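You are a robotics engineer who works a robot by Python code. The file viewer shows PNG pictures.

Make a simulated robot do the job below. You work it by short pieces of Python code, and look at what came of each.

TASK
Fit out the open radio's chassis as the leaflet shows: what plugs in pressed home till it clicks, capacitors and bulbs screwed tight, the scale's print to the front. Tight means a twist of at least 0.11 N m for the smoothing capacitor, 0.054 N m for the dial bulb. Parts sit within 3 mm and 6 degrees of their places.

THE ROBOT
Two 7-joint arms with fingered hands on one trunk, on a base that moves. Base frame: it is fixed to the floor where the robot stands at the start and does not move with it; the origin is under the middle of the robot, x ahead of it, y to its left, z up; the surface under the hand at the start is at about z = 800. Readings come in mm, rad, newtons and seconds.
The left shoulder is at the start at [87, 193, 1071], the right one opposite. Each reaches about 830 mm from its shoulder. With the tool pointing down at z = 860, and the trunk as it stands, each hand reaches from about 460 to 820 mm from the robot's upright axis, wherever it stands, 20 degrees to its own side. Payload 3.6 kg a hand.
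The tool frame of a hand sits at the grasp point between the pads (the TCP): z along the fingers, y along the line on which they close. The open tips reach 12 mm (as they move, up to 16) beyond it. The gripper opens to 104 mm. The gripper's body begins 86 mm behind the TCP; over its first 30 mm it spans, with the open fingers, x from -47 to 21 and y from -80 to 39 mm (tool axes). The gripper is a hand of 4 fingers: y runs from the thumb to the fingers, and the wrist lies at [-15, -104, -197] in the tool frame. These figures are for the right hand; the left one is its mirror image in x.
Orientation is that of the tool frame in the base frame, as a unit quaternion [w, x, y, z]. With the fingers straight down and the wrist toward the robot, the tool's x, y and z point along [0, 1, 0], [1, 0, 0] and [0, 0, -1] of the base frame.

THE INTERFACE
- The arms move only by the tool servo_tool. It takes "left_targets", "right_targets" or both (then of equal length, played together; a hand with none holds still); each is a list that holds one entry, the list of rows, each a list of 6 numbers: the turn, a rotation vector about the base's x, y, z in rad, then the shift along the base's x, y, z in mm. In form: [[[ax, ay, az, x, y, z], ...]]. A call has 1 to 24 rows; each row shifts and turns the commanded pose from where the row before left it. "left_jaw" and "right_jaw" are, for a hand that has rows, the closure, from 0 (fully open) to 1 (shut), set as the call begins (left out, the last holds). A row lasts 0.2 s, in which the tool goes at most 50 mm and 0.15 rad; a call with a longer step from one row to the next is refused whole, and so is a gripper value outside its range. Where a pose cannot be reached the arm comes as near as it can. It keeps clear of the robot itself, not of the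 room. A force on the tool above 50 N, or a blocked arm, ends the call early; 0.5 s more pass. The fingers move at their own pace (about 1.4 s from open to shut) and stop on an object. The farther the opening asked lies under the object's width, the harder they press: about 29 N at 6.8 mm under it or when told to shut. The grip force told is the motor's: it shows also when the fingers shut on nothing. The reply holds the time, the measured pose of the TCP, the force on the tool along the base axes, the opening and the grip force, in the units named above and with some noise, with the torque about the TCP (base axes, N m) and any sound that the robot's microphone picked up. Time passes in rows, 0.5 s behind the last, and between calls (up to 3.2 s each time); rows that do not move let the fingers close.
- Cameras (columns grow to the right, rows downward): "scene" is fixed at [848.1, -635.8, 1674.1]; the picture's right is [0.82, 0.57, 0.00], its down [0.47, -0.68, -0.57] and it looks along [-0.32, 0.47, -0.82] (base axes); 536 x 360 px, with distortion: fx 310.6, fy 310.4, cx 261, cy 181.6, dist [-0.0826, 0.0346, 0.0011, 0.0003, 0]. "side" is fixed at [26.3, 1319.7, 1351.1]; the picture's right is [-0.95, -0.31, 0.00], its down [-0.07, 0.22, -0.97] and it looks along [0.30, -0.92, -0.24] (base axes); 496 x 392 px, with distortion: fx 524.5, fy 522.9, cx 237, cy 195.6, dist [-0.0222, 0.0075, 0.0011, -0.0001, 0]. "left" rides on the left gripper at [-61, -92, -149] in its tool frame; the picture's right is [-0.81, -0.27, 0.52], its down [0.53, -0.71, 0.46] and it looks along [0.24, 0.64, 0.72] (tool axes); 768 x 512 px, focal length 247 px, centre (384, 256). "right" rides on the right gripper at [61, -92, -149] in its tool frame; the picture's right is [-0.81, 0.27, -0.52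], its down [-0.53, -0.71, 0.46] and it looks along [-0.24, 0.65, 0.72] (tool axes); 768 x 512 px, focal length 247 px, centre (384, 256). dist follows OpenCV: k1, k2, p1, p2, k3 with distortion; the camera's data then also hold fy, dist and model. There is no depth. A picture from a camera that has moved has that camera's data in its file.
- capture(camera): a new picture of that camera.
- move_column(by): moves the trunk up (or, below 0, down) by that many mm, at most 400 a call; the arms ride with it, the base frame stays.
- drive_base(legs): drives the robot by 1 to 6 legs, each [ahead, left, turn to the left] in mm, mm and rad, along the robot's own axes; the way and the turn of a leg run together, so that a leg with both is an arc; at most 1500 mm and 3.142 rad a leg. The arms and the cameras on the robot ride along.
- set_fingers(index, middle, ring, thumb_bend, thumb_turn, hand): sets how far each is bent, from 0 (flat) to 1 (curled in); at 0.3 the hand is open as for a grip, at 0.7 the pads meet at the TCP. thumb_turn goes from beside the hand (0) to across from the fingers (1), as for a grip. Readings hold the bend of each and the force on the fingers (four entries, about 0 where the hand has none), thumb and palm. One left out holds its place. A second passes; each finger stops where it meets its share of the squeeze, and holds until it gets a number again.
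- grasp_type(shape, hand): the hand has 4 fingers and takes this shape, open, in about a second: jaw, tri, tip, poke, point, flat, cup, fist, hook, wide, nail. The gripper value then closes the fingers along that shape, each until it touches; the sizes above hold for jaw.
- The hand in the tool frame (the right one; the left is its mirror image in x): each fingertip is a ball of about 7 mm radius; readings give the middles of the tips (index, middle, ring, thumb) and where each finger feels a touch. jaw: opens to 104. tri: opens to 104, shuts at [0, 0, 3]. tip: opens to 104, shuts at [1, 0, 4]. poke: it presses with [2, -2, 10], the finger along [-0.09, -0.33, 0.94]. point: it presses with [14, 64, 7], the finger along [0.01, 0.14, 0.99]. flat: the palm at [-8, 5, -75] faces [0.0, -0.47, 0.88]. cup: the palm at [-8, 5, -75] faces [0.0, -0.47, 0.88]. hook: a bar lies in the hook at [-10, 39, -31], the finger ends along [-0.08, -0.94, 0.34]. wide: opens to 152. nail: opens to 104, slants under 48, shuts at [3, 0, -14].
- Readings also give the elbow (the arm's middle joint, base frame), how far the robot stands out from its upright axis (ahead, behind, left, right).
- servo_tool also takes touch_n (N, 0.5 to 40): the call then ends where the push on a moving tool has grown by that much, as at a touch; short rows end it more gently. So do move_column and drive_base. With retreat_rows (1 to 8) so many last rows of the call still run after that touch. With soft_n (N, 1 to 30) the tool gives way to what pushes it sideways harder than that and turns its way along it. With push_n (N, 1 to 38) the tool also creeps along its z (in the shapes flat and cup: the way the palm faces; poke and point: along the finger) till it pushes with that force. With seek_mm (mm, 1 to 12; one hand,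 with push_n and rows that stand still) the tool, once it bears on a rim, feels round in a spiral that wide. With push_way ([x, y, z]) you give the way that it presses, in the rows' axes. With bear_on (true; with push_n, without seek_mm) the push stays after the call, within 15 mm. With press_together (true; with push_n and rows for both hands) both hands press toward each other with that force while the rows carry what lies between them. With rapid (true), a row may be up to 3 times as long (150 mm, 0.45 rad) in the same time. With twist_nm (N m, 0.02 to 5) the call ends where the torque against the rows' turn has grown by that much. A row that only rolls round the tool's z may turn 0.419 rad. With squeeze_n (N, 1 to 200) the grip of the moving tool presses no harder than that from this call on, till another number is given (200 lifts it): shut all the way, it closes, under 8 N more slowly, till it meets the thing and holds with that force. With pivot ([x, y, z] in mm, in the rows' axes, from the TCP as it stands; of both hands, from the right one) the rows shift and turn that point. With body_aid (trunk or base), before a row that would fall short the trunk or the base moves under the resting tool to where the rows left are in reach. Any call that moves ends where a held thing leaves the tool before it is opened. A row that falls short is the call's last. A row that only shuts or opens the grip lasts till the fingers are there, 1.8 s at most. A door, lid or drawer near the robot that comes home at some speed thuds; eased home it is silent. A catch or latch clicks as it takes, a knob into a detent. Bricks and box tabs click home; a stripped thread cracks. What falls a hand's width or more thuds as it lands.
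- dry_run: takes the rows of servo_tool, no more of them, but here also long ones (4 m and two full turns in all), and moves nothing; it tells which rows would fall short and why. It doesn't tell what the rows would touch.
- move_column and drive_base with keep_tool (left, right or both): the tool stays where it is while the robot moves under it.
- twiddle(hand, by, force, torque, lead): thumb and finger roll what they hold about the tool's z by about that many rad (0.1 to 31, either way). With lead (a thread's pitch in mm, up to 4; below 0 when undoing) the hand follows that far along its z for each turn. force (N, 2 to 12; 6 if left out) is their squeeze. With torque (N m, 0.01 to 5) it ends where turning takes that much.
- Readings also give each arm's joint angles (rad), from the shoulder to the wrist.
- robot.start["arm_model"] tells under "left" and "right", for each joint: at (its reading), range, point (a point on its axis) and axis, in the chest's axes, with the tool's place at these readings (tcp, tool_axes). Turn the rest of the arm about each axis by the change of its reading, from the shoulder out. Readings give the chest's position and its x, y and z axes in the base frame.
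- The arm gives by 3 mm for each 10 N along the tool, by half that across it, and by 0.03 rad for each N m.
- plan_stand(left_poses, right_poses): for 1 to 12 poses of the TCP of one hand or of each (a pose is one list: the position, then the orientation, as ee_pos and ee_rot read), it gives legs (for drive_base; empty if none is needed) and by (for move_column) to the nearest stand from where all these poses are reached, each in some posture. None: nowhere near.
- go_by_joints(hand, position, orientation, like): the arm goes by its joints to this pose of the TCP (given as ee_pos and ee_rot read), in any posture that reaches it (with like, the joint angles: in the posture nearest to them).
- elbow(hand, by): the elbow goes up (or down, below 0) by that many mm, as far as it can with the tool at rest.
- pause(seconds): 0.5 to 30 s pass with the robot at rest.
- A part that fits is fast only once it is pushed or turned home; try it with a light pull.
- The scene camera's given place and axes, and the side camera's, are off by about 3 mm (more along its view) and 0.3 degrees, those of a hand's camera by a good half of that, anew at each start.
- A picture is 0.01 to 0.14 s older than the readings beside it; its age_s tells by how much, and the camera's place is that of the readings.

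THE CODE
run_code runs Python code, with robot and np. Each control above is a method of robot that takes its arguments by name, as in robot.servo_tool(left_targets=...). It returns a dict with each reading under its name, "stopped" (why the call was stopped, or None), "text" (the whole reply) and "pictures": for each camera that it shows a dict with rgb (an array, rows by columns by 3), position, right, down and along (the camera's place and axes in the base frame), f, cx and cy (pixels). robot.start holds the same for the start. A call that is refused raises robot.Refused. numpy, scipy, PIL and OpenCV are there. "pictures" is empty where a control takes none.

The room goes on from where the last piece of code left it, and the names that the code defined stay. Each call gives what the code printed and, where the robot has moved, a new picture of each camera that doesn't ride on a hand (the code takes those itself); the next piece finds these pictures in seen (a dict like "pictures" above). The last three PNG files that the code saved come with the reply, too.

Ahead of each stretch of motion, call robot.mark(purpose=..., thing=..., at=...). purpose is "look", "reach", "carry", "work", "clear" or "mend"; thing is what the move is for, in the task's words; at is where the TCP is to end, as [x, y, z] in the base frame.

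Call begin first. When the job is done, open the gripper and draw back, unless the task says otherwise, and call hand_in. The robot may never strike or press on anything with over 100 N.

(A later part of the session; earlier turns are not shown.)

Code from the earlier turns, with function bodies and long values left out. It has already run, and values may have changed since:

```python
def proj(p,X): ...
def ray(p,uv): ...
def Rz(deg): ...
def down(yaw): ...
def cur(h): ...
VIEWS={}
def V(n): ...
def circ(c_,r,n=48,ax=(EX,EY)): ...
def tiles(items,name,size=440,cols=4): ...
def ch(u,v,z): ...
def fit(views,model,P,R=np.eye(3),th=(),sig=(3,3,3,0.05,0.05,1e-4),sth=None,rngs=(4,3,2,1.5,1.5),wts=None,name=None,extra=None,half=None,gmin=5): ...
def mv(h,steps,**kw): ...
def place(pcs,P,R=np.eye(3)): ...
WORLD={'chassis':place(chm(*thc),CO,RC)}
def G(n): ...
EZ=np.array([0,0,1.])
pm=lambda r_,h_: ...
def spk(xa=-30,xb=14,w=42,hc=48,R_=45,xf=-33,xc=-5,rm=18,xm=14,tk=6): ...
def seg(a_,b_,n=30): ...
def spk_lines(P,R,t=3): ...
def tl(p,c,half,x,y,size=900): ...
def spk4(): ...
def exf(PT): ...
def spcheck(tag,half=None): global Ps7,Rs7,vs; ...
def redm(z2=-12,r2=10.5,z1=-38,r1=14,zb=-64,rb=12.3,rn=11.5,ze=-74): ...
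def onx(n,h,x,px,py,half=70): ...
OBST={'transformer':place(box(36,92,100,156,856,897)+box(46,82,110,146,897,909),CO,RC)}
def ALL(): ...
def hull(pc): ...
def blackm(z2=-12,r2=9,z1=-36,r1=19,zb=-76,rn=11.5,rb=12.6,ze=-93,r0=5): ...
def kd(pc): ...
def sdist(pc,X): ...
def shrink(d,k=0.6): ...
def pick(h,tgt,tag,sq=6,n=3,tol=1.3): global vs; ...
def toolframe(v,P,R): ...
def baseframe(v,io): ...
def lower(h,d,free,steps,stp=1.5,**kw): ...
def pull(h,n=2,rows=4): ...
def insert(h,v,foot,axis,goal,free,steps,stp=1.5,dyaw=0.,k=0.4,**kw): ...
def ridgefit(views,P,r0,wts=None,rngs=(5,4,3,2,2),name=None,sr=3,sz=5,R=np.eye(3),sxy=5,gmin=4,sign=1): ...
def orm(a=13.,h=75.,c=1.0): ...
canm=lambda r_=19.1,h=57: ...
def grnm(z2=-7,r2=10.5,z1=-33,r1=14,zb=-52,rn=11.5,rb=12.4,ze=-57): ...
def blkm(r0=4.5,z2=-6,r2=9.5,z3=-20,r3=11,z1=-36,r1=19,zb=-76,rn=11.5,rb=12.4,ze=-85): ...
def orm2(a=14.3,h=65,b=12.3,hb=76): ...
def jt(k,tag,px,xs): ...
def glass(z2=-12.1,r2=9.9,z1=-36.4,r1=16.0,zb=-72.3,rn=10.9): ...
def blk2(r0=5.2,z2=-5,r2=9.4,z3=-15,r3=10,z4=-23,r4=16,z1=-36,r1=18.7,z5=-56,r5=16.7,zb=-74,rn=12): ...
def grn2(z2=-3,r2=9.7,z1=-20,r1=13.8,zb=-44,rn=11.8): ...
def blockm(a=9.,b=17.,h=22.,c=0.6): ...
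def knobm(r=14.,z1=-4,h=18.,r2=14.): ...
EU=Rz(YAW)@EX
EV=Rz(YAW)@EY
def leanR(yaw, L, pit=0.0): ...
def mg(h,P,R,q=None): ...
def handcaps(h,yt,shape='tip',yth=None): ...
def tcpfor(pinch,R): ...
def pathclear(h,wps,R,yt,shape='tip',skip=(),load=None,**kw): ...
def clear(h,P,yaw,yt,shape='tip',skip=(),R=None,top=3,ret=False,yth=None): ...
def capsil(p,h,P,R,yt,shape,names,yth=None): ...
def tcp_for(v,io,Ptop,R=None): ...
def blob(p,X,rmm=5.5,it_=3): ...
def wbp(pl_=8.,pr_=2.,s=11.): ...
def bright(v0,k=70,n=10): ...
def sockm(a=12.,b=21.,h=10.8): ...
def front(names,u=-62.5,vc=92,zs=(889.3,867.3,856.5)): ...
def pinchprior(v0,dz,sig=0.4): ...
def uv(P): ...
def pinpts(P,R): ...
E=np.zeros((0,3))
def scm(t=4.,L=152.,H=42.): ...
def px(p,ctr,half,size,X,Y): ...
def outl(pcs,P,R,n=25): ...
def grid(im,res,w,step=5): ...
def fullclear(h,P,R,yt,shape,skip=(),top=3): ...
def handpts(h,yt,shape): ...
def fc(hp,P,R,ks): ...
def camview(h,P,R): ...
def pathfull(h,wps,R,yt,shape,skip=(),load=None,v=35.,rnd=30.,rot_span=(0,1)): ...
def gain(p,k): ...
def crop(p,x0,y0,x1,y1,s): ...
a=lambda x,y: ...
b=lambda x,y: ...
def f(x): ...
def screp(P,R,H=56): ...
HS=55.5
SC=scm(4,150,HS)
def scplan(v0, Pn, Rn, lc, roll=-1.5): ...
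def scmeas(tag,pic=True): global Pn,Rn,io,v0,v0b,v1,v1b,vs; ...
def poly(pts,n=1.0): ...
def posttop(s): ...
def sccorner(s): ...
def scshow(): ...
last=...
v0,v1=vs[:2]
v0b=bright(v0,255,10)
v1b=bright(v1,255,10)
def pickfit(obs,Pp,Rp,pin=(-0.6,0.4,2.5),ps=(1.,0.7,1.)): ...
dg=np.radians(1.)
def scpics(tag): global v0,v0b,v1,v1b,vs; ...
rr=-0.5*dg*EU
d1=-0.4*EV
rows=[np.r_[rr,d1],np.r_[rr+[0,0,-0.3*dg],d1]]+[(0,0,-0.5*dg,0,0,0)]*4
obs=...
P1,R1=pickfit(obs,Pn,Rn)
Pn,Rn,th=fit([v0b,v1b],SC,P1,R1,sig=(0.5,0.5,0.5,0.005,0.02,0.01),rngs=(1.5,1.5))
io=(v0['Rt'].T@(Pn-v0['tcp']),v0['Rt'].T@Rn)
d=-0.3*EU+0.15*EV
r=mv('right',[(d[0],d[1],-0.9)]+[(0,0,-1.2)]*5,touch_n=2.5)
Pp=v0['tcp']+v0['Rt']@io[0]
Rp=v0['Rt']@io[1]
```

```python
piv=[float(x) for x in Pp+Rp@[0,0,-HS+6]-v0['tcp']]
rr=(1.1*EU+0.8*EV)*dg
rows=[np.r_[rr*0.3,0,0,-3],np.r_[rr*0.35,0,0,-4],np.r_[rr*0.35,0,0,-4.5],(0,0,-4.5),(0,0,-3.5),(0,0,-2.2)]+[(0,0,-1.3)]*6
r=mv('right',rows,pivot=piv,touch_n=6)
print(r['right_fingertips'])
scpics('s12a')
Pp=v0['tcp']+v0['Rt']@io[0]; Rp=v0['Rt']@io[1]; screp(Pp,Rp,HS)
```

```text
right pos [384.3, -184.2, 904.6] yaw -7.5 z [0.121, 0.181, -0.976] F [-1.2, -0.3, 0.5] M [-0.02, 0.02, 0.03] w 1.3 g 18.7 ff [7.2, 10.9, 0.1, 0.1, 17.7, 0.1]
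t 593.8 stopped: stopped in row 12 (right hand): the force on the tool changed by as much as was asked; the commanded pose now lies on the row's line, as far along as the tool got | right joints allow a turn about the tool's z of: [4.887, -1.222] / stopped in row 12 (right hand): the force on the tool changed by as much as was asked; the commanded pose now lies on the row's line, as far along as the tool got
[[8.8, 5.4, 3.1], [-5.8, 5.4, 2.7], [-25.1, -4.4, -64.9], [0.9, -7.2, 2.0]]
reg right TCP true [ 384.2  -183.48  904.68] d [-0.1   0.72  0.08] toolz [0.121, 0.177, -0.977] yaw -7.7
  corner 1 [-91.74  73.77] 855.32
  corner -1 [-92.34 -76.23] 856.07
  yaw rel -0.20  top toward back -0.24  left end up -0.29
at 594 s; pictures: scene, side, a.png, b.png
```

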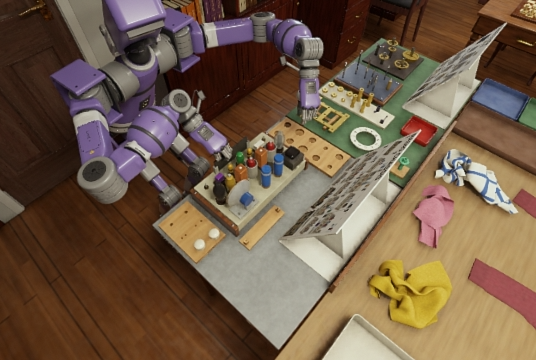

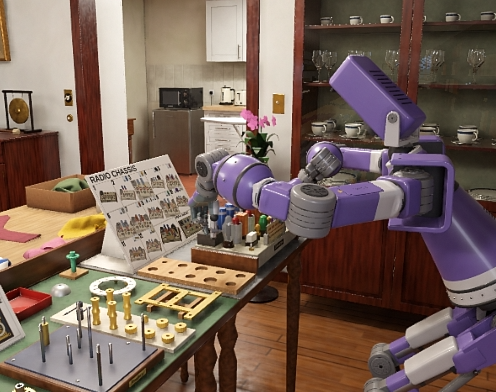

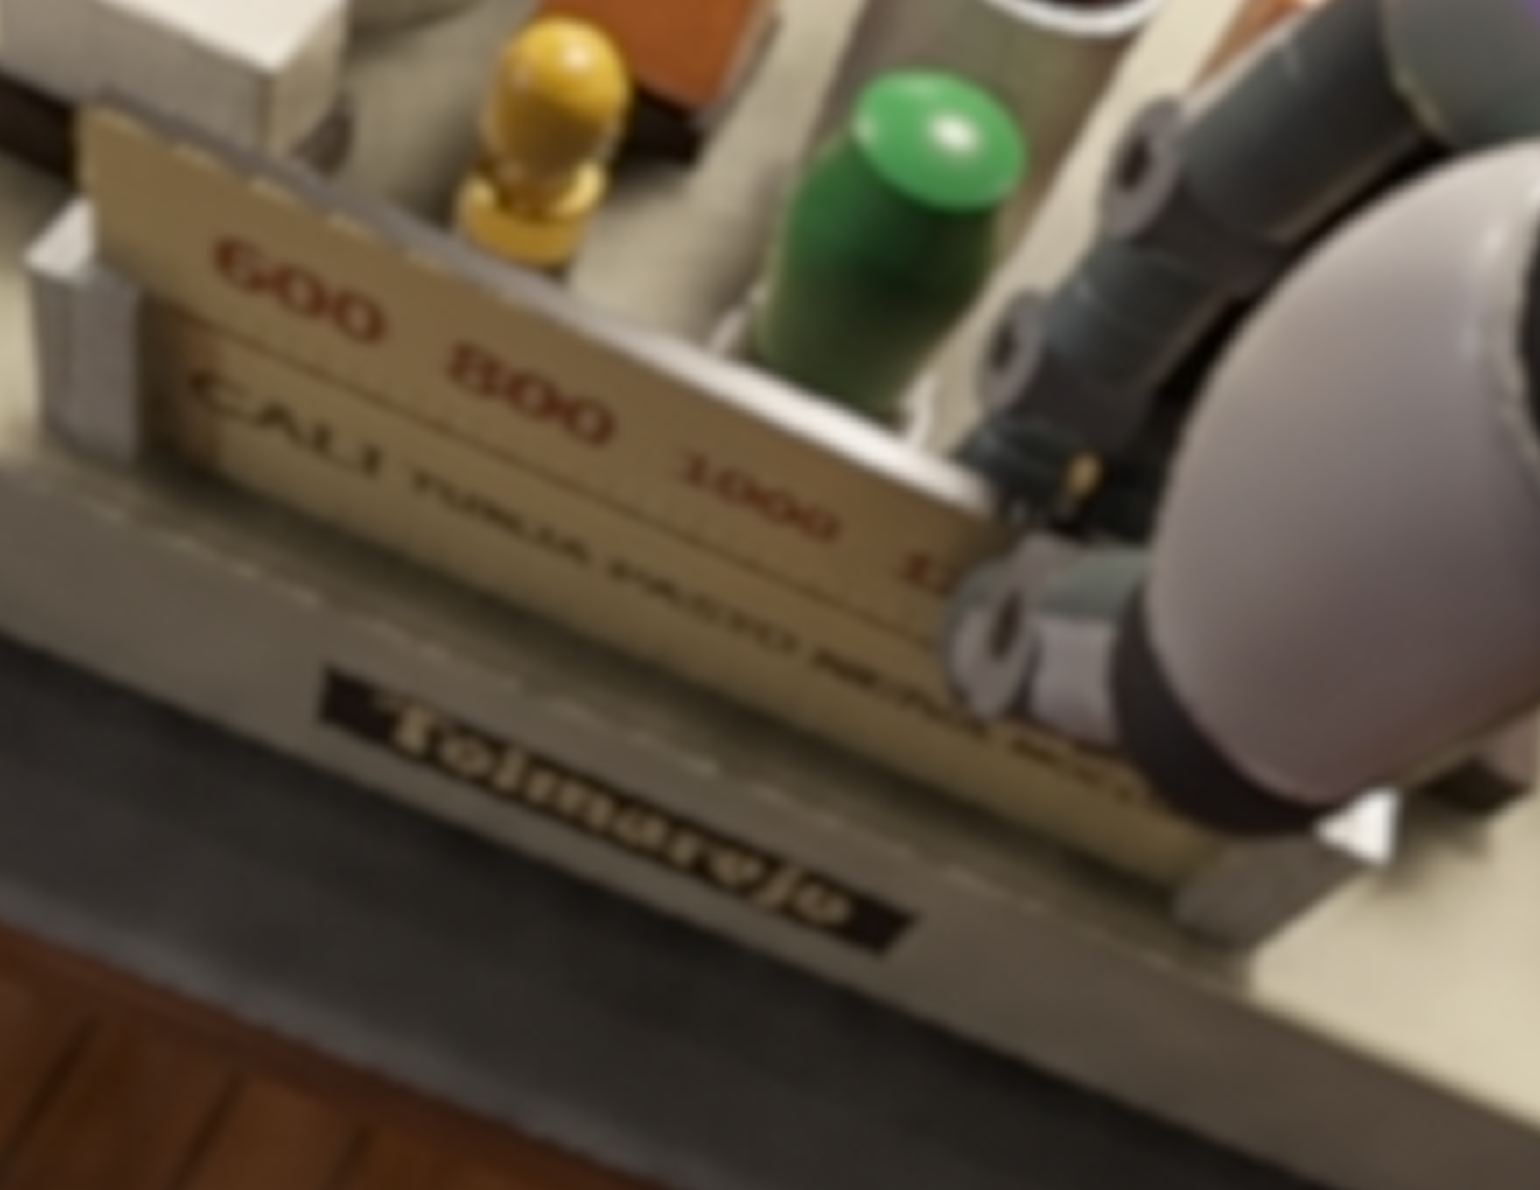

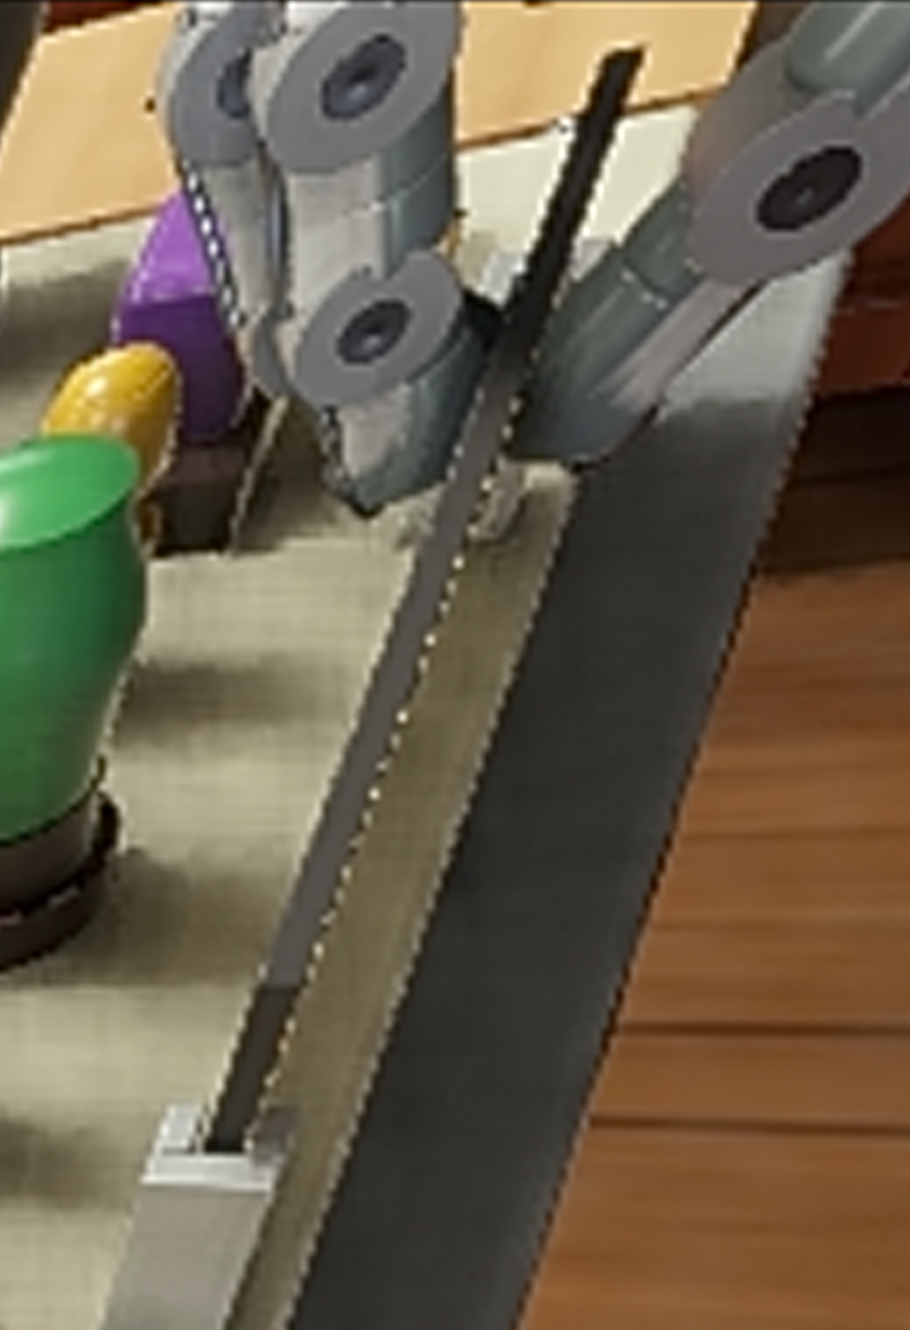

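```python
def onv(p,q,vv):
    d=ray(p,q); t=(vv-uv(p['position'])[1])/(d@EV); X=p['position']+t*d; return uv(X).round(2),round(X[2],2)
print(onv(v1,b(281,987),75),onv(v1,b(626,49),-75))
WORLD['scP']=place(scm(4,150,56),ch(-92,0,912.6),Rz(-7))
for k in('kn1','kn2','shaftL','shaftR'): A=np.vstack(OBST[k]); print(k,A.min(0),A.max(0))
kc=np.array([496,-417,825.]); L=[]
for k in VIEWS:
    try:
        p=G(k)
        if p['cam'] not in('left','right'): continue
        q=proj(p,kc)[0]; d=kc-p['position']
        if d@p['along']>50 and 0<q[0]<768 and 0<q[1]<512:
            q1=proj(p,kc+EU)[0]-q; q2=proj(p,kc+EV)[0]-q; q3=proj(p,kc+EZ)[0]-q
            L.append((round(float(np.sqrt(np.linalg.det(np.array([q1,q2,q3]).T@np.array([q1,q2,q3])))),2),k,p['cam'][0],q.round().tolist()))
    except Exception as e: pass
L.sort(reverse=True); print(L[:30])
```

```text
(array([-92.61,  75.  ]), np.float64(911.02)) (array([-92.86, -75.  ]), np.float64(911.29))
kn1 [ 486.6 -406.9  813. ] [ 517.4 -376.1  832. ]
kn2 [ 474.6 -458.9  813. ] [ 505.4 -428.1  832. ]
shaftL [420.54 -25.26 856.  ] [428.54 -17.26 873.  ]
shaftR [ 387.55 -295.25  856.  ] [ 395.55 -287.25  873.  ]
[(2.77, 'c2ch', 'l', [721.0, 213.0]), (2.67, 'r2dh', 'l', [746.0, 82.0]), (2.5, 'c2bh', 'l', [718.0, 221.0]), (2.48, 'p2ao', 'r', [151.0, 430.0]), (2.26, 'r2ch', 'l', [734.0, 102.0]), (2.13, 's3ah', 'r', [436.0, 501.0]), (2.11, 'o2dh', 'l', [696.0, 133.0]), (1.94, 'o2ch', 'l', [698.0, 148.0]), (1.73, 'p1b1h', 'l', [388.0, 390.0]), (1.71, 'c3dh', 'l', [703.0, 64.0]), (1.69, 'c3eh', 'l', [703.0, 66.0]), (1.67, 'p1b2h', 'l', [386.0, 388.0]), (1.52, 'p1ah', 'l', [413.0, 383.0]), (1.49, 'c3ch', 'l', [695.0, 82.0]), (1.45, 'o1dh', 'l', [597.0, 192.0]), (1.44, 'spjo', 'l', [726.0, 15.0]), (1.44, 'spio', 'l', [726.0, 15.0]), (1.44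, 'spgo', 'l', [726.0, 15.0]), (1.44, 'spfo', 'l', [726.0, 15.0]), (1.44, 'speo', 'l', [726.0, 15.0]), (1.44, 'spao', 'l', [726.0, 15.0]), (1.44, 'spL2', 'l', [726.0, 15.0]), (1.43, 'spho', 'l', [725.0, 15.0]), (1.23, 'o1ch', 'l', [592.0, 206.0]), (1.09, 'w1b2h', 'l', [368.0, 325.0]), (1.09, 'w1b1h', 'l', [368.0, 325.0]), (1.09, 'L1', 'l', [739.0, 244.0]), (1.02, 'w1ah', 'l', [389.0, 320.0]), (0.94, 'spih', 'r', [442.0, 397.0]), (0.94, 'c2dh', 'l', [549.0, 149.0])]
at 594 s; pictures: none, as the robot has not moved
```

```python
WORLD['scP']=place(scm(4,150,55),ch(-92.2,0,911.4),Rz(-7))
K1=np.array([502,-391.5,824.]); K2=np.array([490,-443.5,824.])
ks=['c2ch','r2dh','p2ao','p1b1h','p1ah','w1b1h','o2dh','s3ah']
tiles([(G(k),K1,32,E) for k in ks]+[(G(k),K2,32,E) for k in ks],'a.png',420,4)
```

```text
at 594 s; pictures: a.png
```

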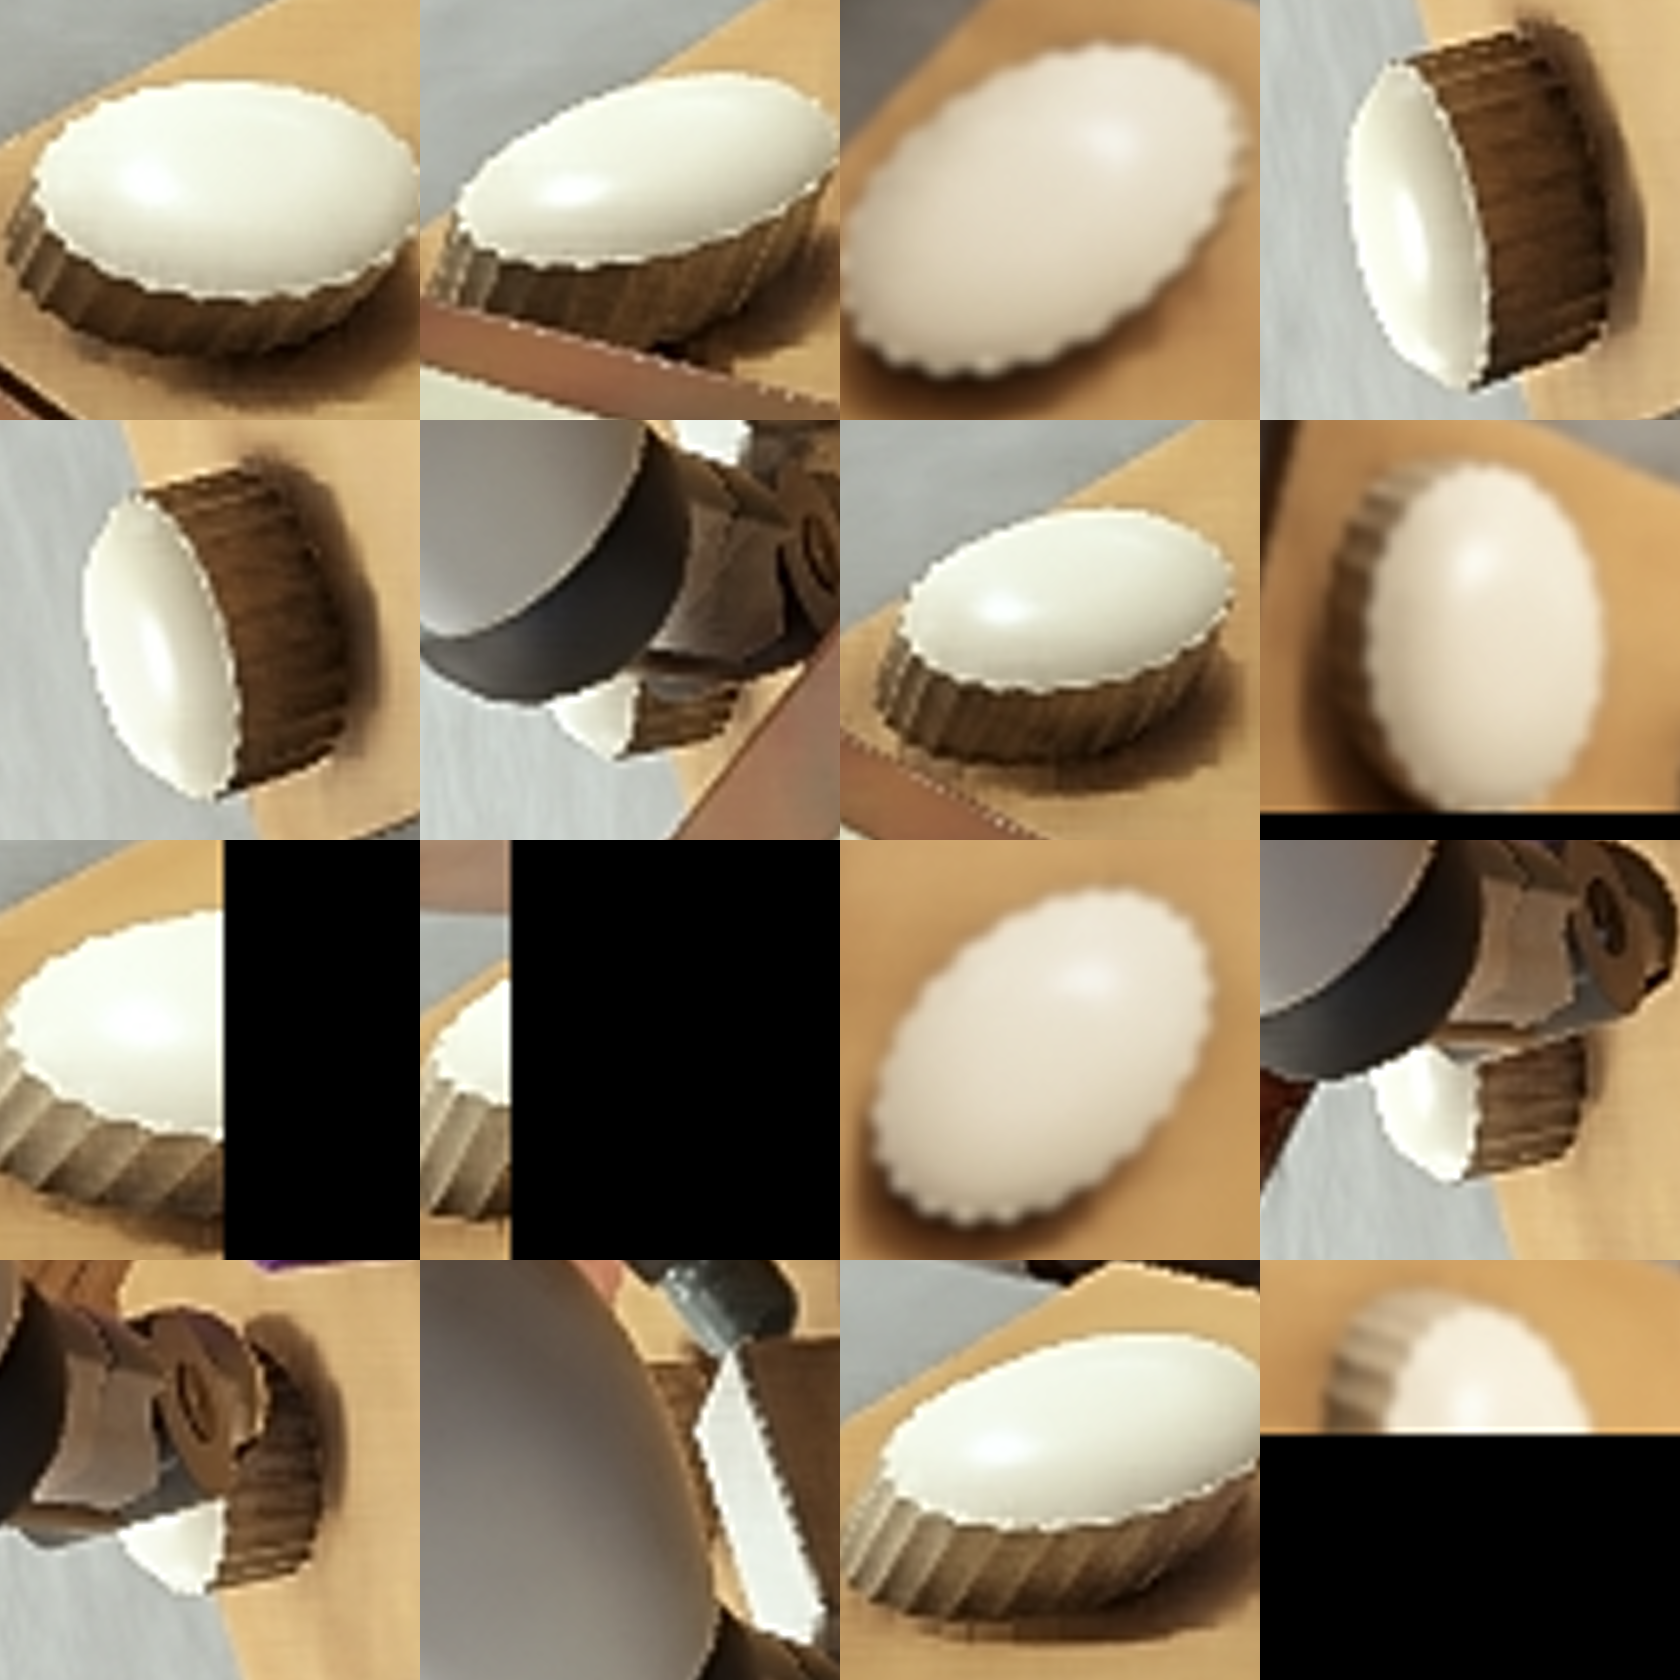

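```python
def knm(r=15.4,z1=-3.,h=17.): return knobm(r,z1,h,r)
Pk1,_,thk=fit([G(k) for k in('p1b1h','p1ah','c2ch','o2dh','p2ao','s3ah')],knm,[502,-391.5,833],th=(15.4,-3,17),sth=(1,1.5,3),sig=(3,3,3,1e-3,1e-3,1e-4),name='a.png')
Pk2,_,_=fit([G(k) for k in('p2ao','o2dh','c2ch','o1dh')],knm(*thk),[490,-443.5,Pk1[2]],sig=(3,3,0.2,1e-3,1e-3,1e-4),name='b.png')
```

```text
P [ 502.4  -391.6   837.49] axis [0.0, 0.0, 1.0] yaw 0.0 th [15.64 -8.21 23.31] sd [0.07 0.08 0.28] [0.06 0.06 0.01] [0.06 0.37 0.33]
P [ 490.08 -443.53  837.26] axis [-0.0, -0.0, 1.0] yaw 0.0 th [] sd [0.08 0.1  0.13] [0.06 0.06 0.01] []
at 594 s; pictures: a.png, b.png
```

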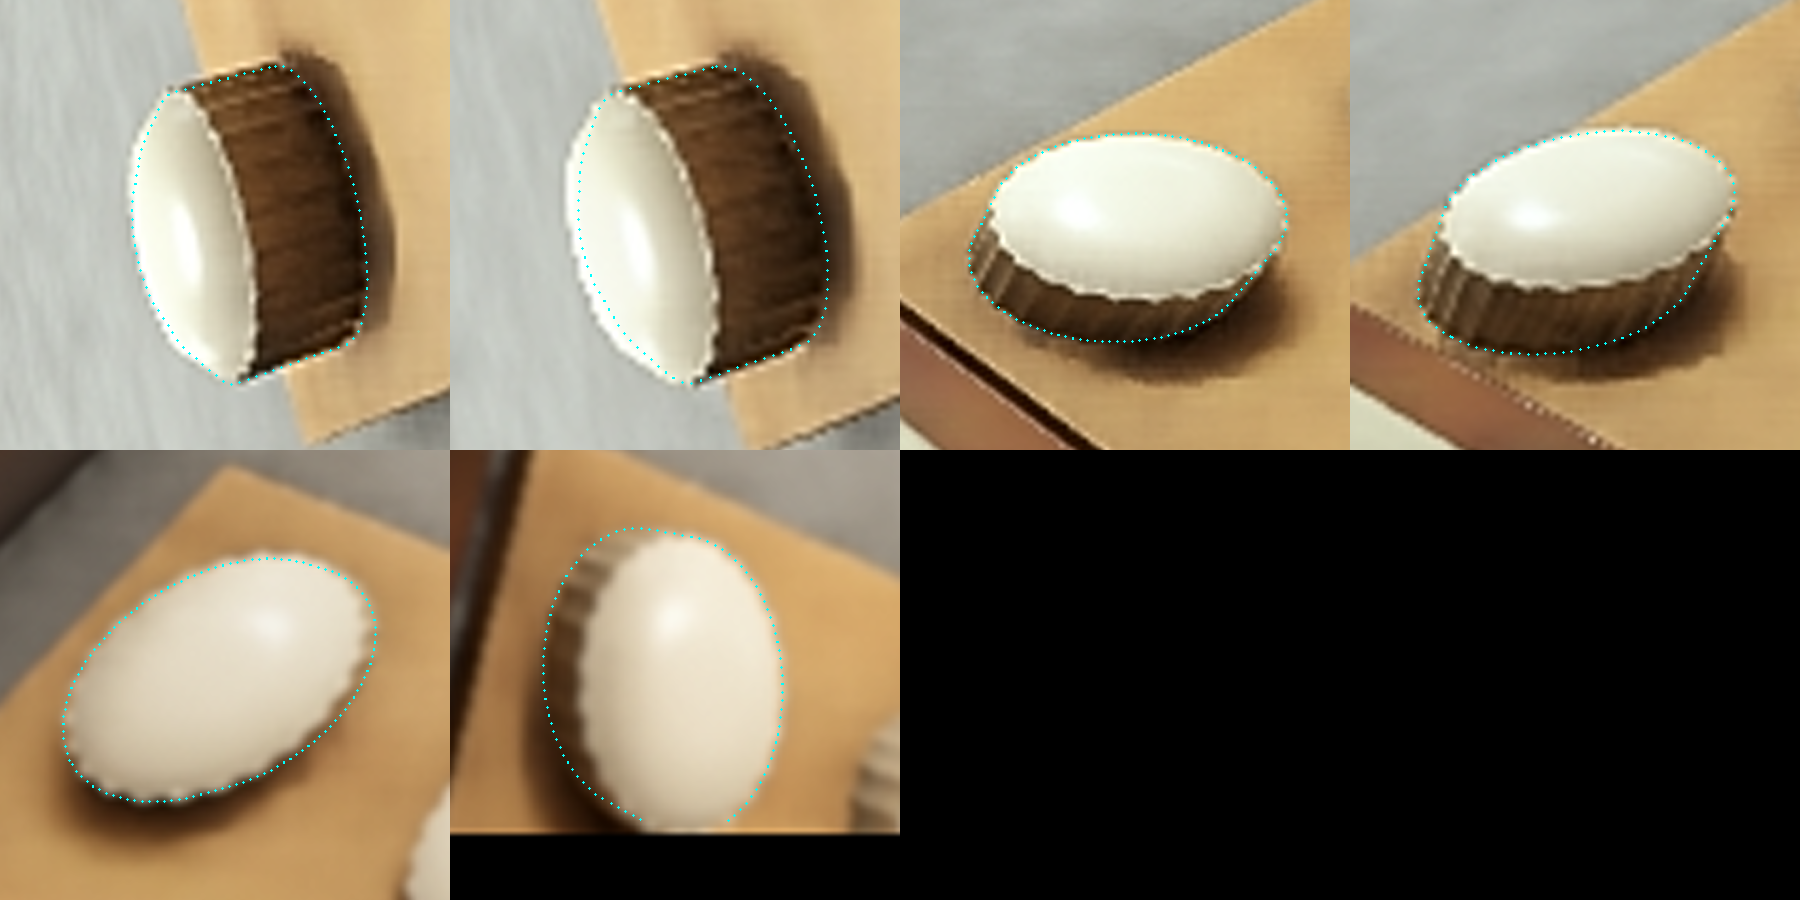

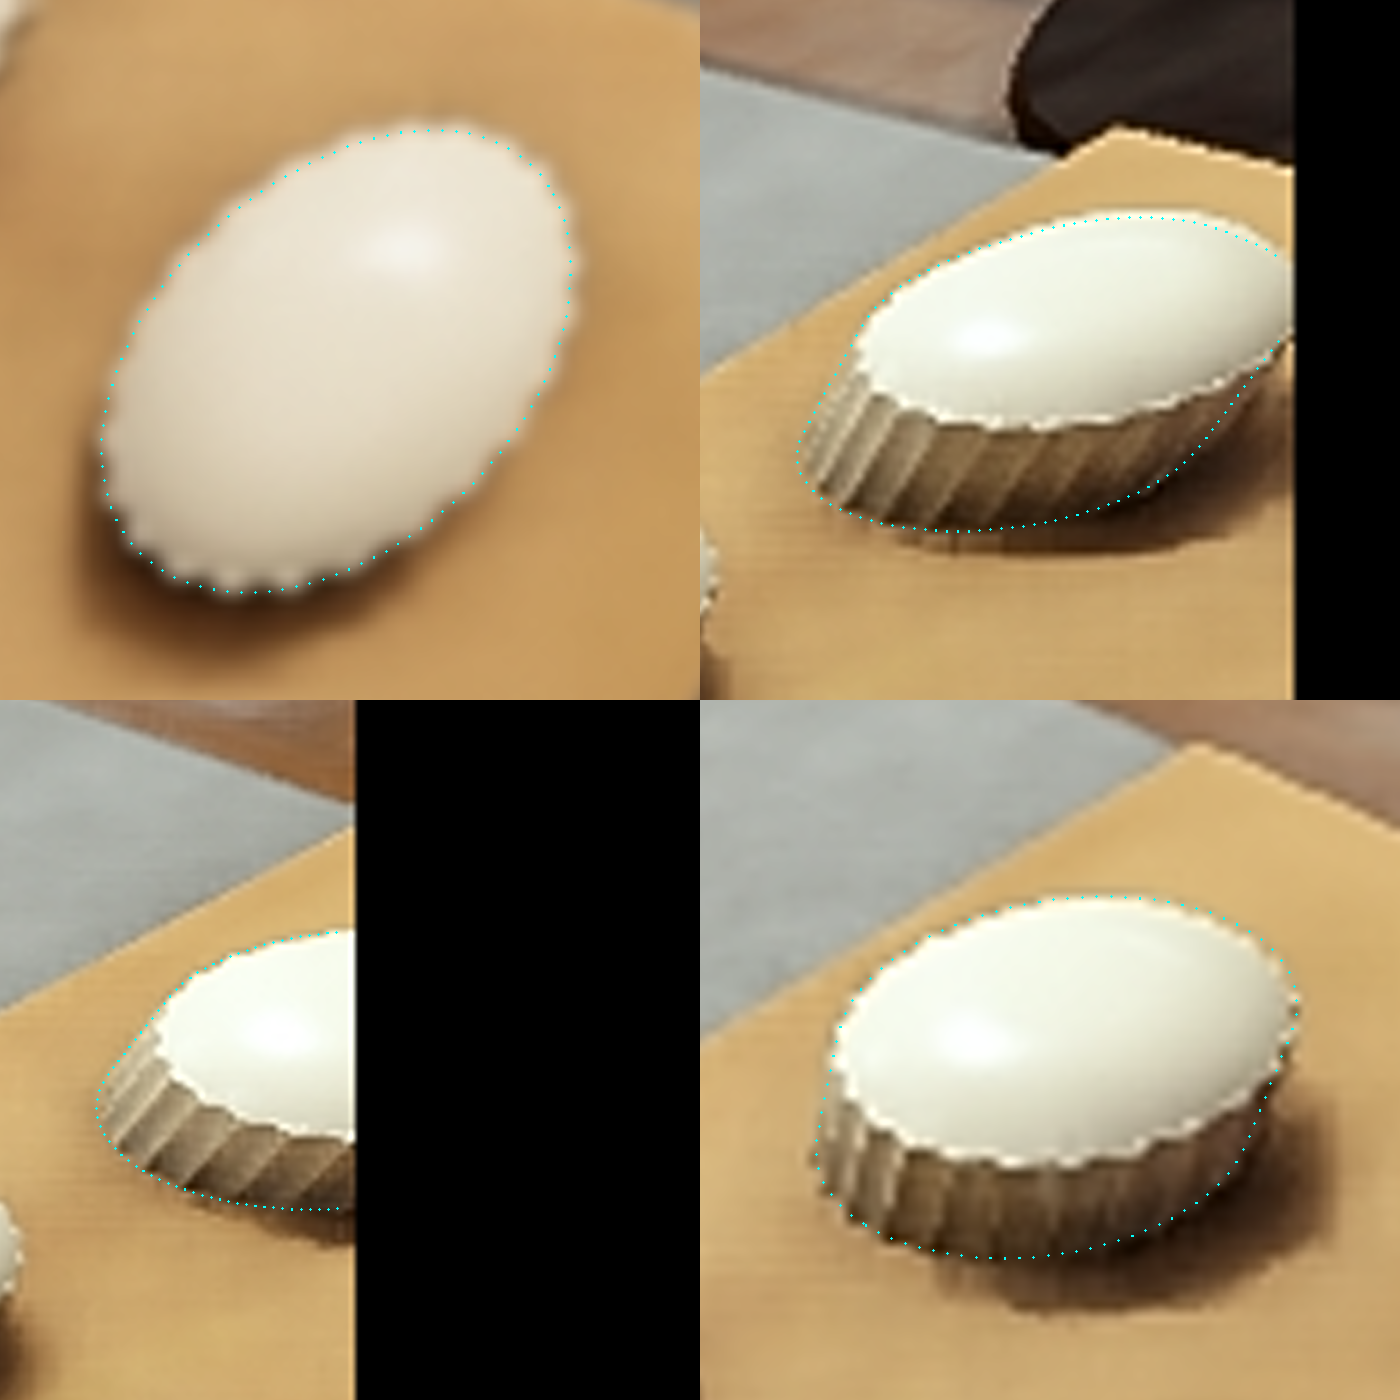

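```python
KN=knobm(15.5,-5,20.3,15.5); KP={1:np.array([502.4,-391.6,834.5]),2:np.array([490.1,-443.5,834.5])}
for i in(1,2): OBST['kn%d'%i]=place(KN,KP[i])
def best(c,n=8,cams=('left','right')):
    L=[]
    for k in VIEWS:
        try:
            p=G(k)
            if p['cam'] not in cams: continue
            q=proj(p,c)[0]; d=c-p['position']
            if d@p['along']>50 and 8<q[0]<760 and 8<q[1]<504:
                J=np.array([proj(p,c+e)[0]-q for e in(EU,EV,EZ)]); L.append((round(float(np.sqrt(np.linalg.det(J.T@J))),2),k))
        except Exception as e: pass
    L.sort(reverse=True); return [k for _,k in L[:n]]
it=[]
for s in(1,-1):
    c=ch(-72.2,136*s,866); ks=best(c,12); print(ks)
    pts=np.vstack([circ(ch(-72.2,136*s,z),3,12) for z in(861,873)])
    it+=[(G(k),c,20,pts) for k in ks]
tiles(it,'a.png',300,6)
```

```text
['o2b2h', 'o2b1h', 'o2ah', 'o1b2h', 'o1b1h', 'o1ah', 'w1kh', 'w1nh', 'w1mh', 'w1lh', 'w1jh', 'w1ih']
['w1b1h', 'w1b2h', 'w1ah', 'o2dh', 'o2ch', 'c2dh', 'b2ch', 'b2bh', 'o1dh', 'b1bh', 'b1ch', 'o1ch']
at 594 s; pictures: a.png
```

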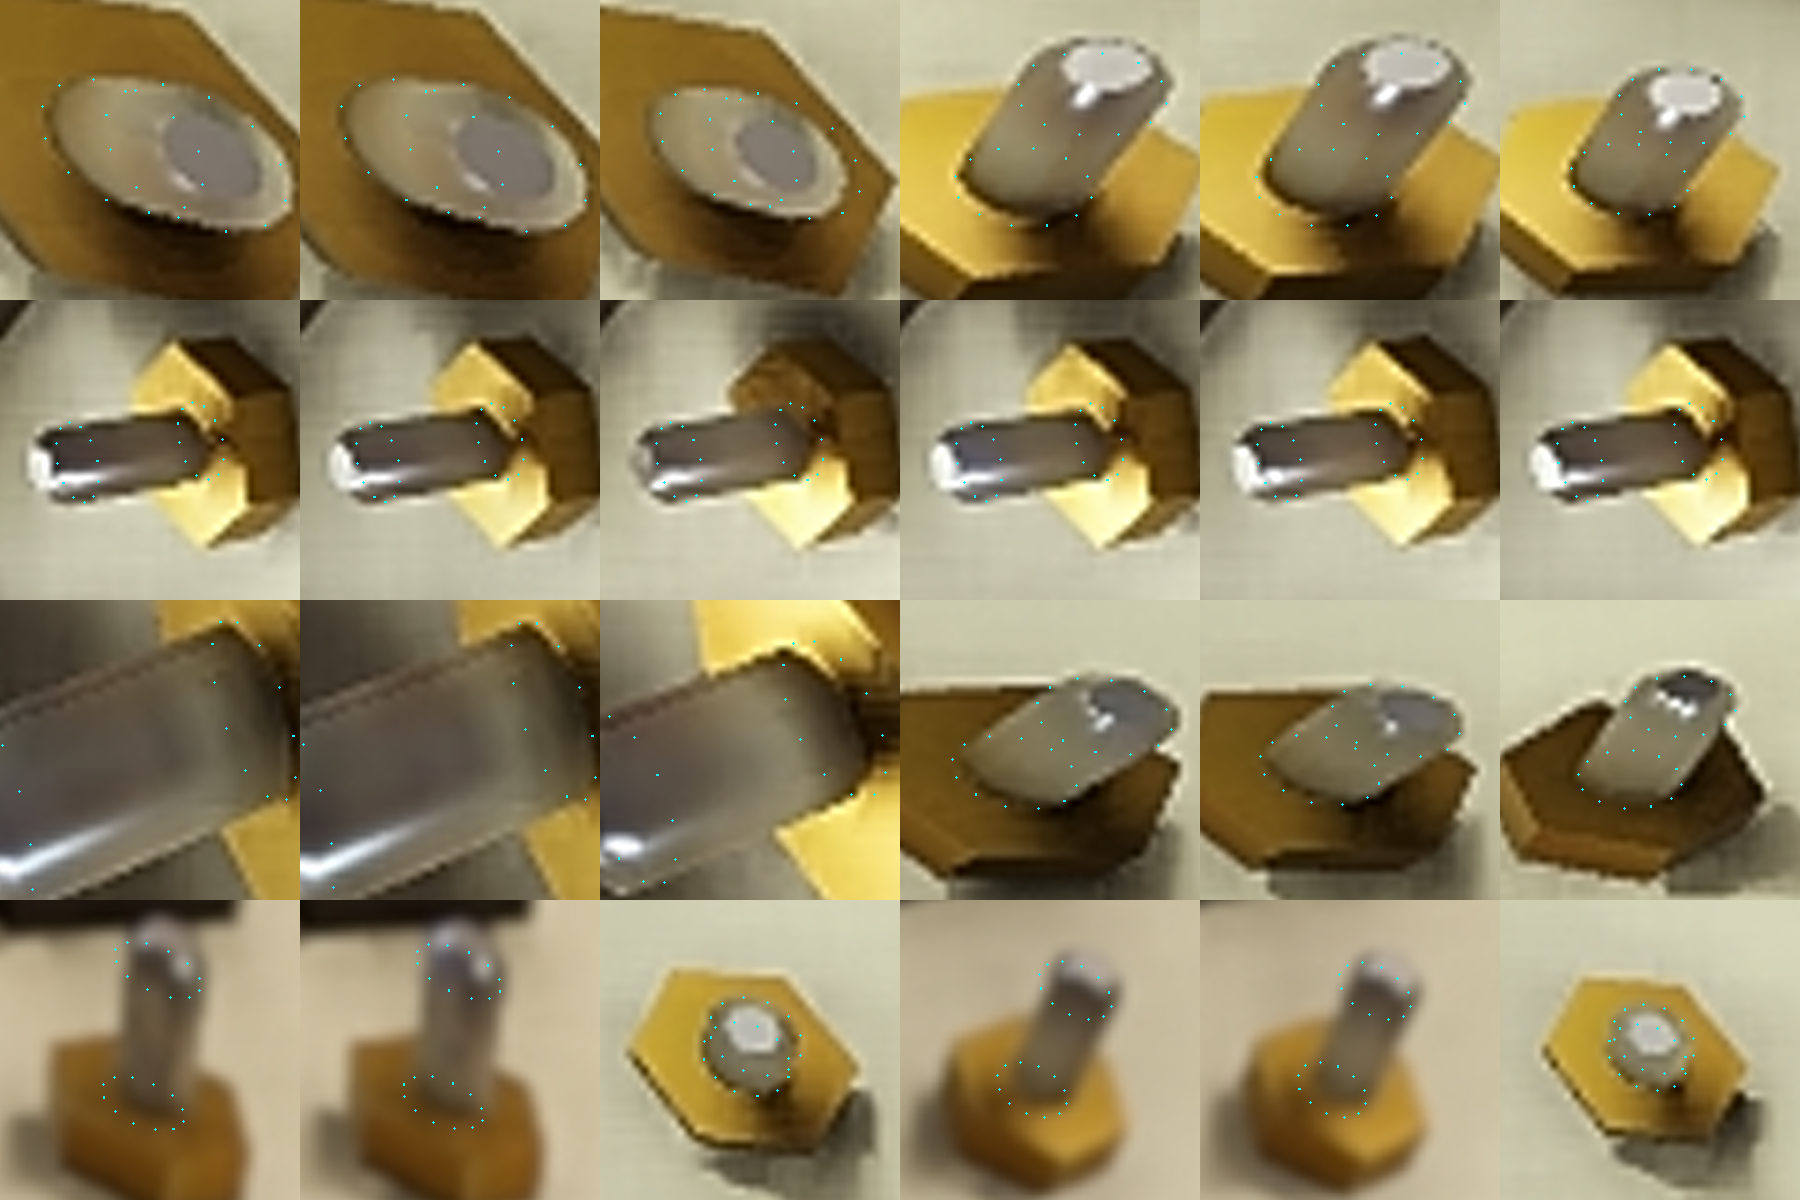

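```python
SH={1:ch(-72,136,861.5),-1:ch(-72,-136,861.5)}
GZ=-7.0  # TCP below knob top
def lefthand(): 
    hl=handpts('left',22,'tip'); return v1['tcp']+hl[0]@v1['Rt'].T,hl[1]
XL,RL=lefthand()
for s in(-1,1):
    T=SH[s]+[0,0,20.3+GZ]; print('shaft',s,T)
    for yw in(-97,-82,-67,-52,-37,-22,-7,8,23,38,48):
        hr=handpts('right',26,'tri'); XR=T+hr[0]@down(yw).T
        dl=(np.linalg.norm(XL[:,None]-XR[None],axis=2)-RL[:,None]-hr[1][None]).min()
        q,e,m=mg('right',T,down(yw))
        print(' ',yw,fullclear('right',T,down(yw),26,'tri',('shaftL','shaftR','body','chassis'),2),'left hand %.0f'%dl,'ik %.1f %.2f'%(e,m))
for i in(1,2):
    T=KP[i]+[0,0,GZ]; print('knob',i)
    for yw in(-97,-67,-52,-37,-22,-7,8):
        q,e,m=mg('right',T,down(yw))
        print(' ',yw,fullclear('right',T,down(yw),29,'tri',('kn%d'%i,),2),'ik %.1f %.2f'%(e,m))
```

```text
shaft -1 [ 391.75 -291.28  874.8 ]
  -97 [(-0.5, 'pbP', 'thumb'), (17.3, 'scP', 'thumb')] left hand 216 ik 0.0 0.22
  -82 [(8.5, 'pbP', 'thumb'), (13.8, 'scP', 'thumb')] left hand 223 ik 0.0 0.23
  -67 [(16.0, 'scP', 'thumb'), (16.7, 'pbP', 'thumb')] left hand 226 ik 0.0 0.26
  -52 [(14.0, 'blkP', 'index'), (22.0, 'scP', 'thumb')] left hand 239 ik 0.0 0.27
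  -37 [(6.3, 'blkP', 'index'), (29.7, 'pbP', 'index')] left hand 250 ik 0.0 0.24
  -22 [(2.8, 'blkP', 'index'), (22.6, 'pbP', 'index')] left hand 268 ik 0.0 0.18
  -7 [(-5.9, 'blkP', 'middle'), (15.5, 'pbP', 'index')] left hand 293 ik 0.0 0.14
  8 [(-6.9, 'blkP', 'middle'), (7.5, 'pbP', 'index')] left hand 320 ik 0.0 0.15
  23 [(-1.3, 'pbP', 'index'), (2.1, 'blkP', 'middle')] left hand 323 ik 0.0 0.19
  38 [(-6.6, 'pbP', 'index'), (2.6, 'blkP', 'ring')] left hand 320 ik 0.0 0.26
  48 [(-9.5, 'pbP', 'index'), (4.6, 'blkP', 'ring')] left hand 317 ik 0.0 0.12
shaft 1 [424.74 -21.29 874.8 ]
  -97 [(-7.1, 'wbP', 'index'), (4.9, 'scP', 'middle')] left hand -50 ik 20.8 0.00
  -82 [(-11.1, 'wbP', 'index'), (15.6, 'scP', 'middle')] left hand -42 ik 7.7 0.00
  -67 [(-10.4, 'wbP', 'middle'), (15.2, 'scP', 'ring')] left hand -17 ik 0.0 0.02
  -52 [(-13.5, 'wbP', 'middle'), (12.9, 'can1', 'middle')] left hand 9 ik 0.0 0.10
  -37 [(-5.9, 'wbP', 'middle'), (4.6, 'can1', 'middle')] left hand 16 ik 0.0 0.18
  -22 [(2.7, 'clrP', 'index'), (3.1, 'wbP', 'middle')] left hand 34 ik 0.0 0.28
  -7 [(-4.7, 'clrP', 'middle'), (9.8, 'wbP', 'ring')] left hand 56 ik 0.0 0.38
  8 [(-7.9, 'clrP', 'middle'), (11.6, 'wbP', 'ring')] left hand 80 ik 0.0 0.47
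  23 [(-0.6, 'clrP', 'middle'), (13.2, 'wbP', 'ring')] left hand 79 ik 0.0 0.56
  38 [(2.5, 'clrP', 'ring'), (14.3, 'wbP', 'ring')] left hand 71 ik 0.0 0.61
  48 [(3.7, 'clrP', 'ring'), (15.8, 'wbP', 'ring')] left hand 69 ik 0.0 0.65
knob 1
  -97 [(-4.6, 'body', 'thumb'), (-4.6, 'kn2', 'middle')] ik 0.0 0.26
  -67 [(-3.9, 'spk', 'cam'), (0.3, 'body', 'thumb')] ik 0.0 0.36
  -52 [(-0.9, 'spk', 'cam'), (6.3, 'body', 'thumb')] ik 0.0 0.39
  -37 [(-1.5, 'blkP', 'cam'), (13.6, 'yelP', 'cam')] ik 0.0 0.43
  -22 [(1.2, 'blkP', 'cam'), (23.2, 'body', 'thumb')] ik 0.0 0.55
  -7 [(19.3, 'blkP', 'cam'), (26.3, 'body', 'index')] ik 0.0 0.59
  8 [(16.4, 'body', 'index'), (27.1, 'kn2', 'thumb')] ik 0.0 0.63
knob 2
  -97 [(-1.7, 'kn1', 'thumb'), (29.7, 'blkP', 'wrist')] ik 0.0 0.15
  -67 [(9.4, 'kn1', 'thumb'), (17.5, 'spk', 'cam')] ik 0.0 0.33
  -52 [(12.6, 'blkP', 'cam'), (17.6, 'kn1', 'thumb')] ik 0.0 0.43
  -37 [(13.1, 'blkP', 'cam'), (25.9, 'kn1', 'thumb')] ik 0.0 0.53
  -22 [(31.3, 'blkP', 'cam'), (33.5, 'kn1', 'thumb')] ik 0.0 0.57
  -7 [(27.0, 'kn1', 'index'), (56.7, 'blkP', 'cam')] ik 0.0 0.59
  8 [(19.1, 'kn1', 'index'), (69.1, 'body', 'index')] ik 0.0 0.51
at 594 s; pictures: none, as the robot has not moved
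```

```python
def leanT(yaw,L,pit=0.):
    # L>0: hand top toward the thumb side; pit>0: top toward tool +x (left)
    return Rz(yaw+7)@leanR(-7,L,pit)
T=SH[1]+[0,0,20.3+GZ]
for shape in('tri','tip'):
  for L,pit in((0,0),(5,0),(0,6),(0,-6),(5,6)):
    o=[]
    for yw in(-25,-18,23,30,38,45):
        c=fullclear('right',T,leanT(yw,L,pit),25,shape,('shaftL','shaftR','body','chassis'),1)[0]; o.append((yw,c[0],c[1][:3],c[2][:3]))
    print(shape,L,pit,o)
```

```text
tri 0 0 [(-25, 1.3, 'wbP', 'mid'), (-18, 2.8, 'clr', 'ind'), (23, -0.5, 'clr', 'mid'), (30, 3.2, 'clr', 'rin'), (38, 2.5, 'clr', 'rin'), (45, 3.1, 'clr', 'rin')]
tri 5 0 [(-25, 1.3, 'wbP', 'mid'), (-18, 5.0, 'clr', 'mid'), (23, 0.6, 'clr', 'mid'), (30, 5.4, 'clr', 'mid'), (38, 5.1, 'clr', 'rin'), (45, 5.0, 'clr', 'rin')]
tri 0 6 [(-25, 1.8, 'wbP', 'mid'), (-18, 0.9, 'clr', 'mid'), (23, 2.5, 'clr', 'mid'), (30, 5.4, 'clr', 'rin'), (38, 5.5, 'clr', 'rin'), (45, 6.5, 'clr', 'rin')]
tri 0 -6 [(-25, 0.8, 'wbP', 'mid'), (-18, 3.7, 'clr', 'ind'), (23, -3.5, 'clr', 'mid'), (30, 0.9, 'clr', 'rin'), (38, -1.0, 'clr', 'rin'), (45, -1.1, 'clr', 'rin')]
tri 5 6 [(-25, 2.1, 'wbP', 'mid'), (-18, 2.2, 'clr', 'mid'), (23, 3.8, 'clr', 'mid'), (30, 8.5, 'clr', 'rin'), (38, 8.0, 'clr', 'rin'), (45, 8.6, 'clr', 'rin')]
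tip 0 0 [(-25, 4.9, 'clr', 'ind'), (-18, 3.1, 'clr', 'ind'), (23, 5.1, 'clr', 'rin'), (30, 3.2, 'clr', 'rin'), (38, 2.5, 'clr', 'rin'), (45, 3.1, 'clr', 'rin')]
tip 5 0 [(-25, 7.3, 'clr', 'ind'), (-18, 5.6, 'clr', 'ind'), (23, 8.7, 'clr', 'rin'), (30, 6.5, 'clr', 'rin'), (38, 5.1, 'clr', 'rin'), (45, 5.0, 'clr', 'rin')]
tip 0 6 [(-25, 2.9, 'clr', 'ind'), (-18, 2.1, 'clr', 'ind'), (23, 6.5, 'clr', 'rin'), (30, 5.4, 'clr', 'rin'), (38, 5.5, 'clr', 'rin'), (45, 6.5, 'clr', 'rin')]
tip 0 -6 [(-25, 3.9, 'wbP', 'mid'), (-18, 4.6, 'clr', 'ind'), (23, 4.0, 'clr', 'rin'), (30, 0.9, 'clr', 'rin'), (38, -1.0, 'clr', 'rin'), (45, -1.1, 'clr', 'rin')]
tip 5 6 [(-25, 5.5, 'clr', 'ind'), (-18, 4.7, 'clr', 'ind'), (23, 9.8, 'clr', 'rin'), (30, 8.5, 'clr', 'rin'), (38, 8.0, 'clr', 'rin'), (45, 8.6, 'clr', 'rin')]
at 594 s; pictures: none, as the robot has not moved
```

```python
RK1=leanT(0,3,6); RK1p=leanT(35,3,6)
TK1=KP[1]+[0,0,-10.5]-RK1@[0,0,3.5]; print(TK1, fullclear('right',TK1,RK1,29,'tri',('kn1',)))
TK1p=SH[1]+[0,0,20.3-10.5]-RK1p@[0,0,3.5]; print(TK1p, fullclear('right',TK1p,RK1p,25,'tri',('shaftL','shaftR')), mg('right',TK1p,RK1p))
print(fullclear('right',v0['tcp'],v0['Rt'],14,'tri',('scale','scP')))
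P0=cur('right')[0]
wA=[P0+[0,0,24],P0+[-4,-35,45]]
pathfull('right',wA,None,14,'tri',skip=('scP',),v=20,rnd=15)
# second stretch, tested from its start
import copy
_l=last; last=dict(last); last['right_ee_pos']=list(wA[-1])
wB=[(400,-340,945),TK1+[-22,-14,70],TK1+[0,0,22]]
try: 
    P,Rr=cur('right'); print(P)
    pathfull('right',wB,RK1,30,'tri',v=35,rnd=40)
finally: last=_l
```

```text
[ 502.22 -391.23  827.48] [(18.7, 'body', 'index'), (25.5, 'blkP', 'cam'), (31.1, 'kn2', 'thumb')]
[424.38 -21.09 874.78] [(6.2, 'body', 'thumb'), (7.3, 'clrP', 'ring'), (17.0, 'wbP', 'ring')] (array([ 2.36,  0.16, -1.77,  1.84, -2.14,  1.14, -1.92]), np.float64(0.0007375801182410622), np.float64(0.5656750130515206))
[(6.2, 'bulb2', 'middle'), (10.7, 'grnP', 'index'), (20.8, 'chassis', 'middle')]
[(10, 'bulb2', 'middle'), (17, 'grnP', 'index'), (26, 'bulb2', 'middle'), (35, 'bulb2', 'middle'), (41, 'bulb2', 'index')]
every row is in reach
[ 380.3 -219.2  949.6]
[(32, 'scP', 'thumb'), (31, 'blkP', 'middle'), (18, 'blkP', 'middle'), (16, 'blkP', 'index'), (14, 'blkP', 'index'), (20, 'blkP', 'index'), (36, 'blkP', 'index'), (54, 'spk', 'index'), (41, 'kn1', 'index'), (25, 'kn1', 'index'), (13, 'kn1', 'thumb')]
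every row is in reach
at 594 s; pictures: scene, side
```

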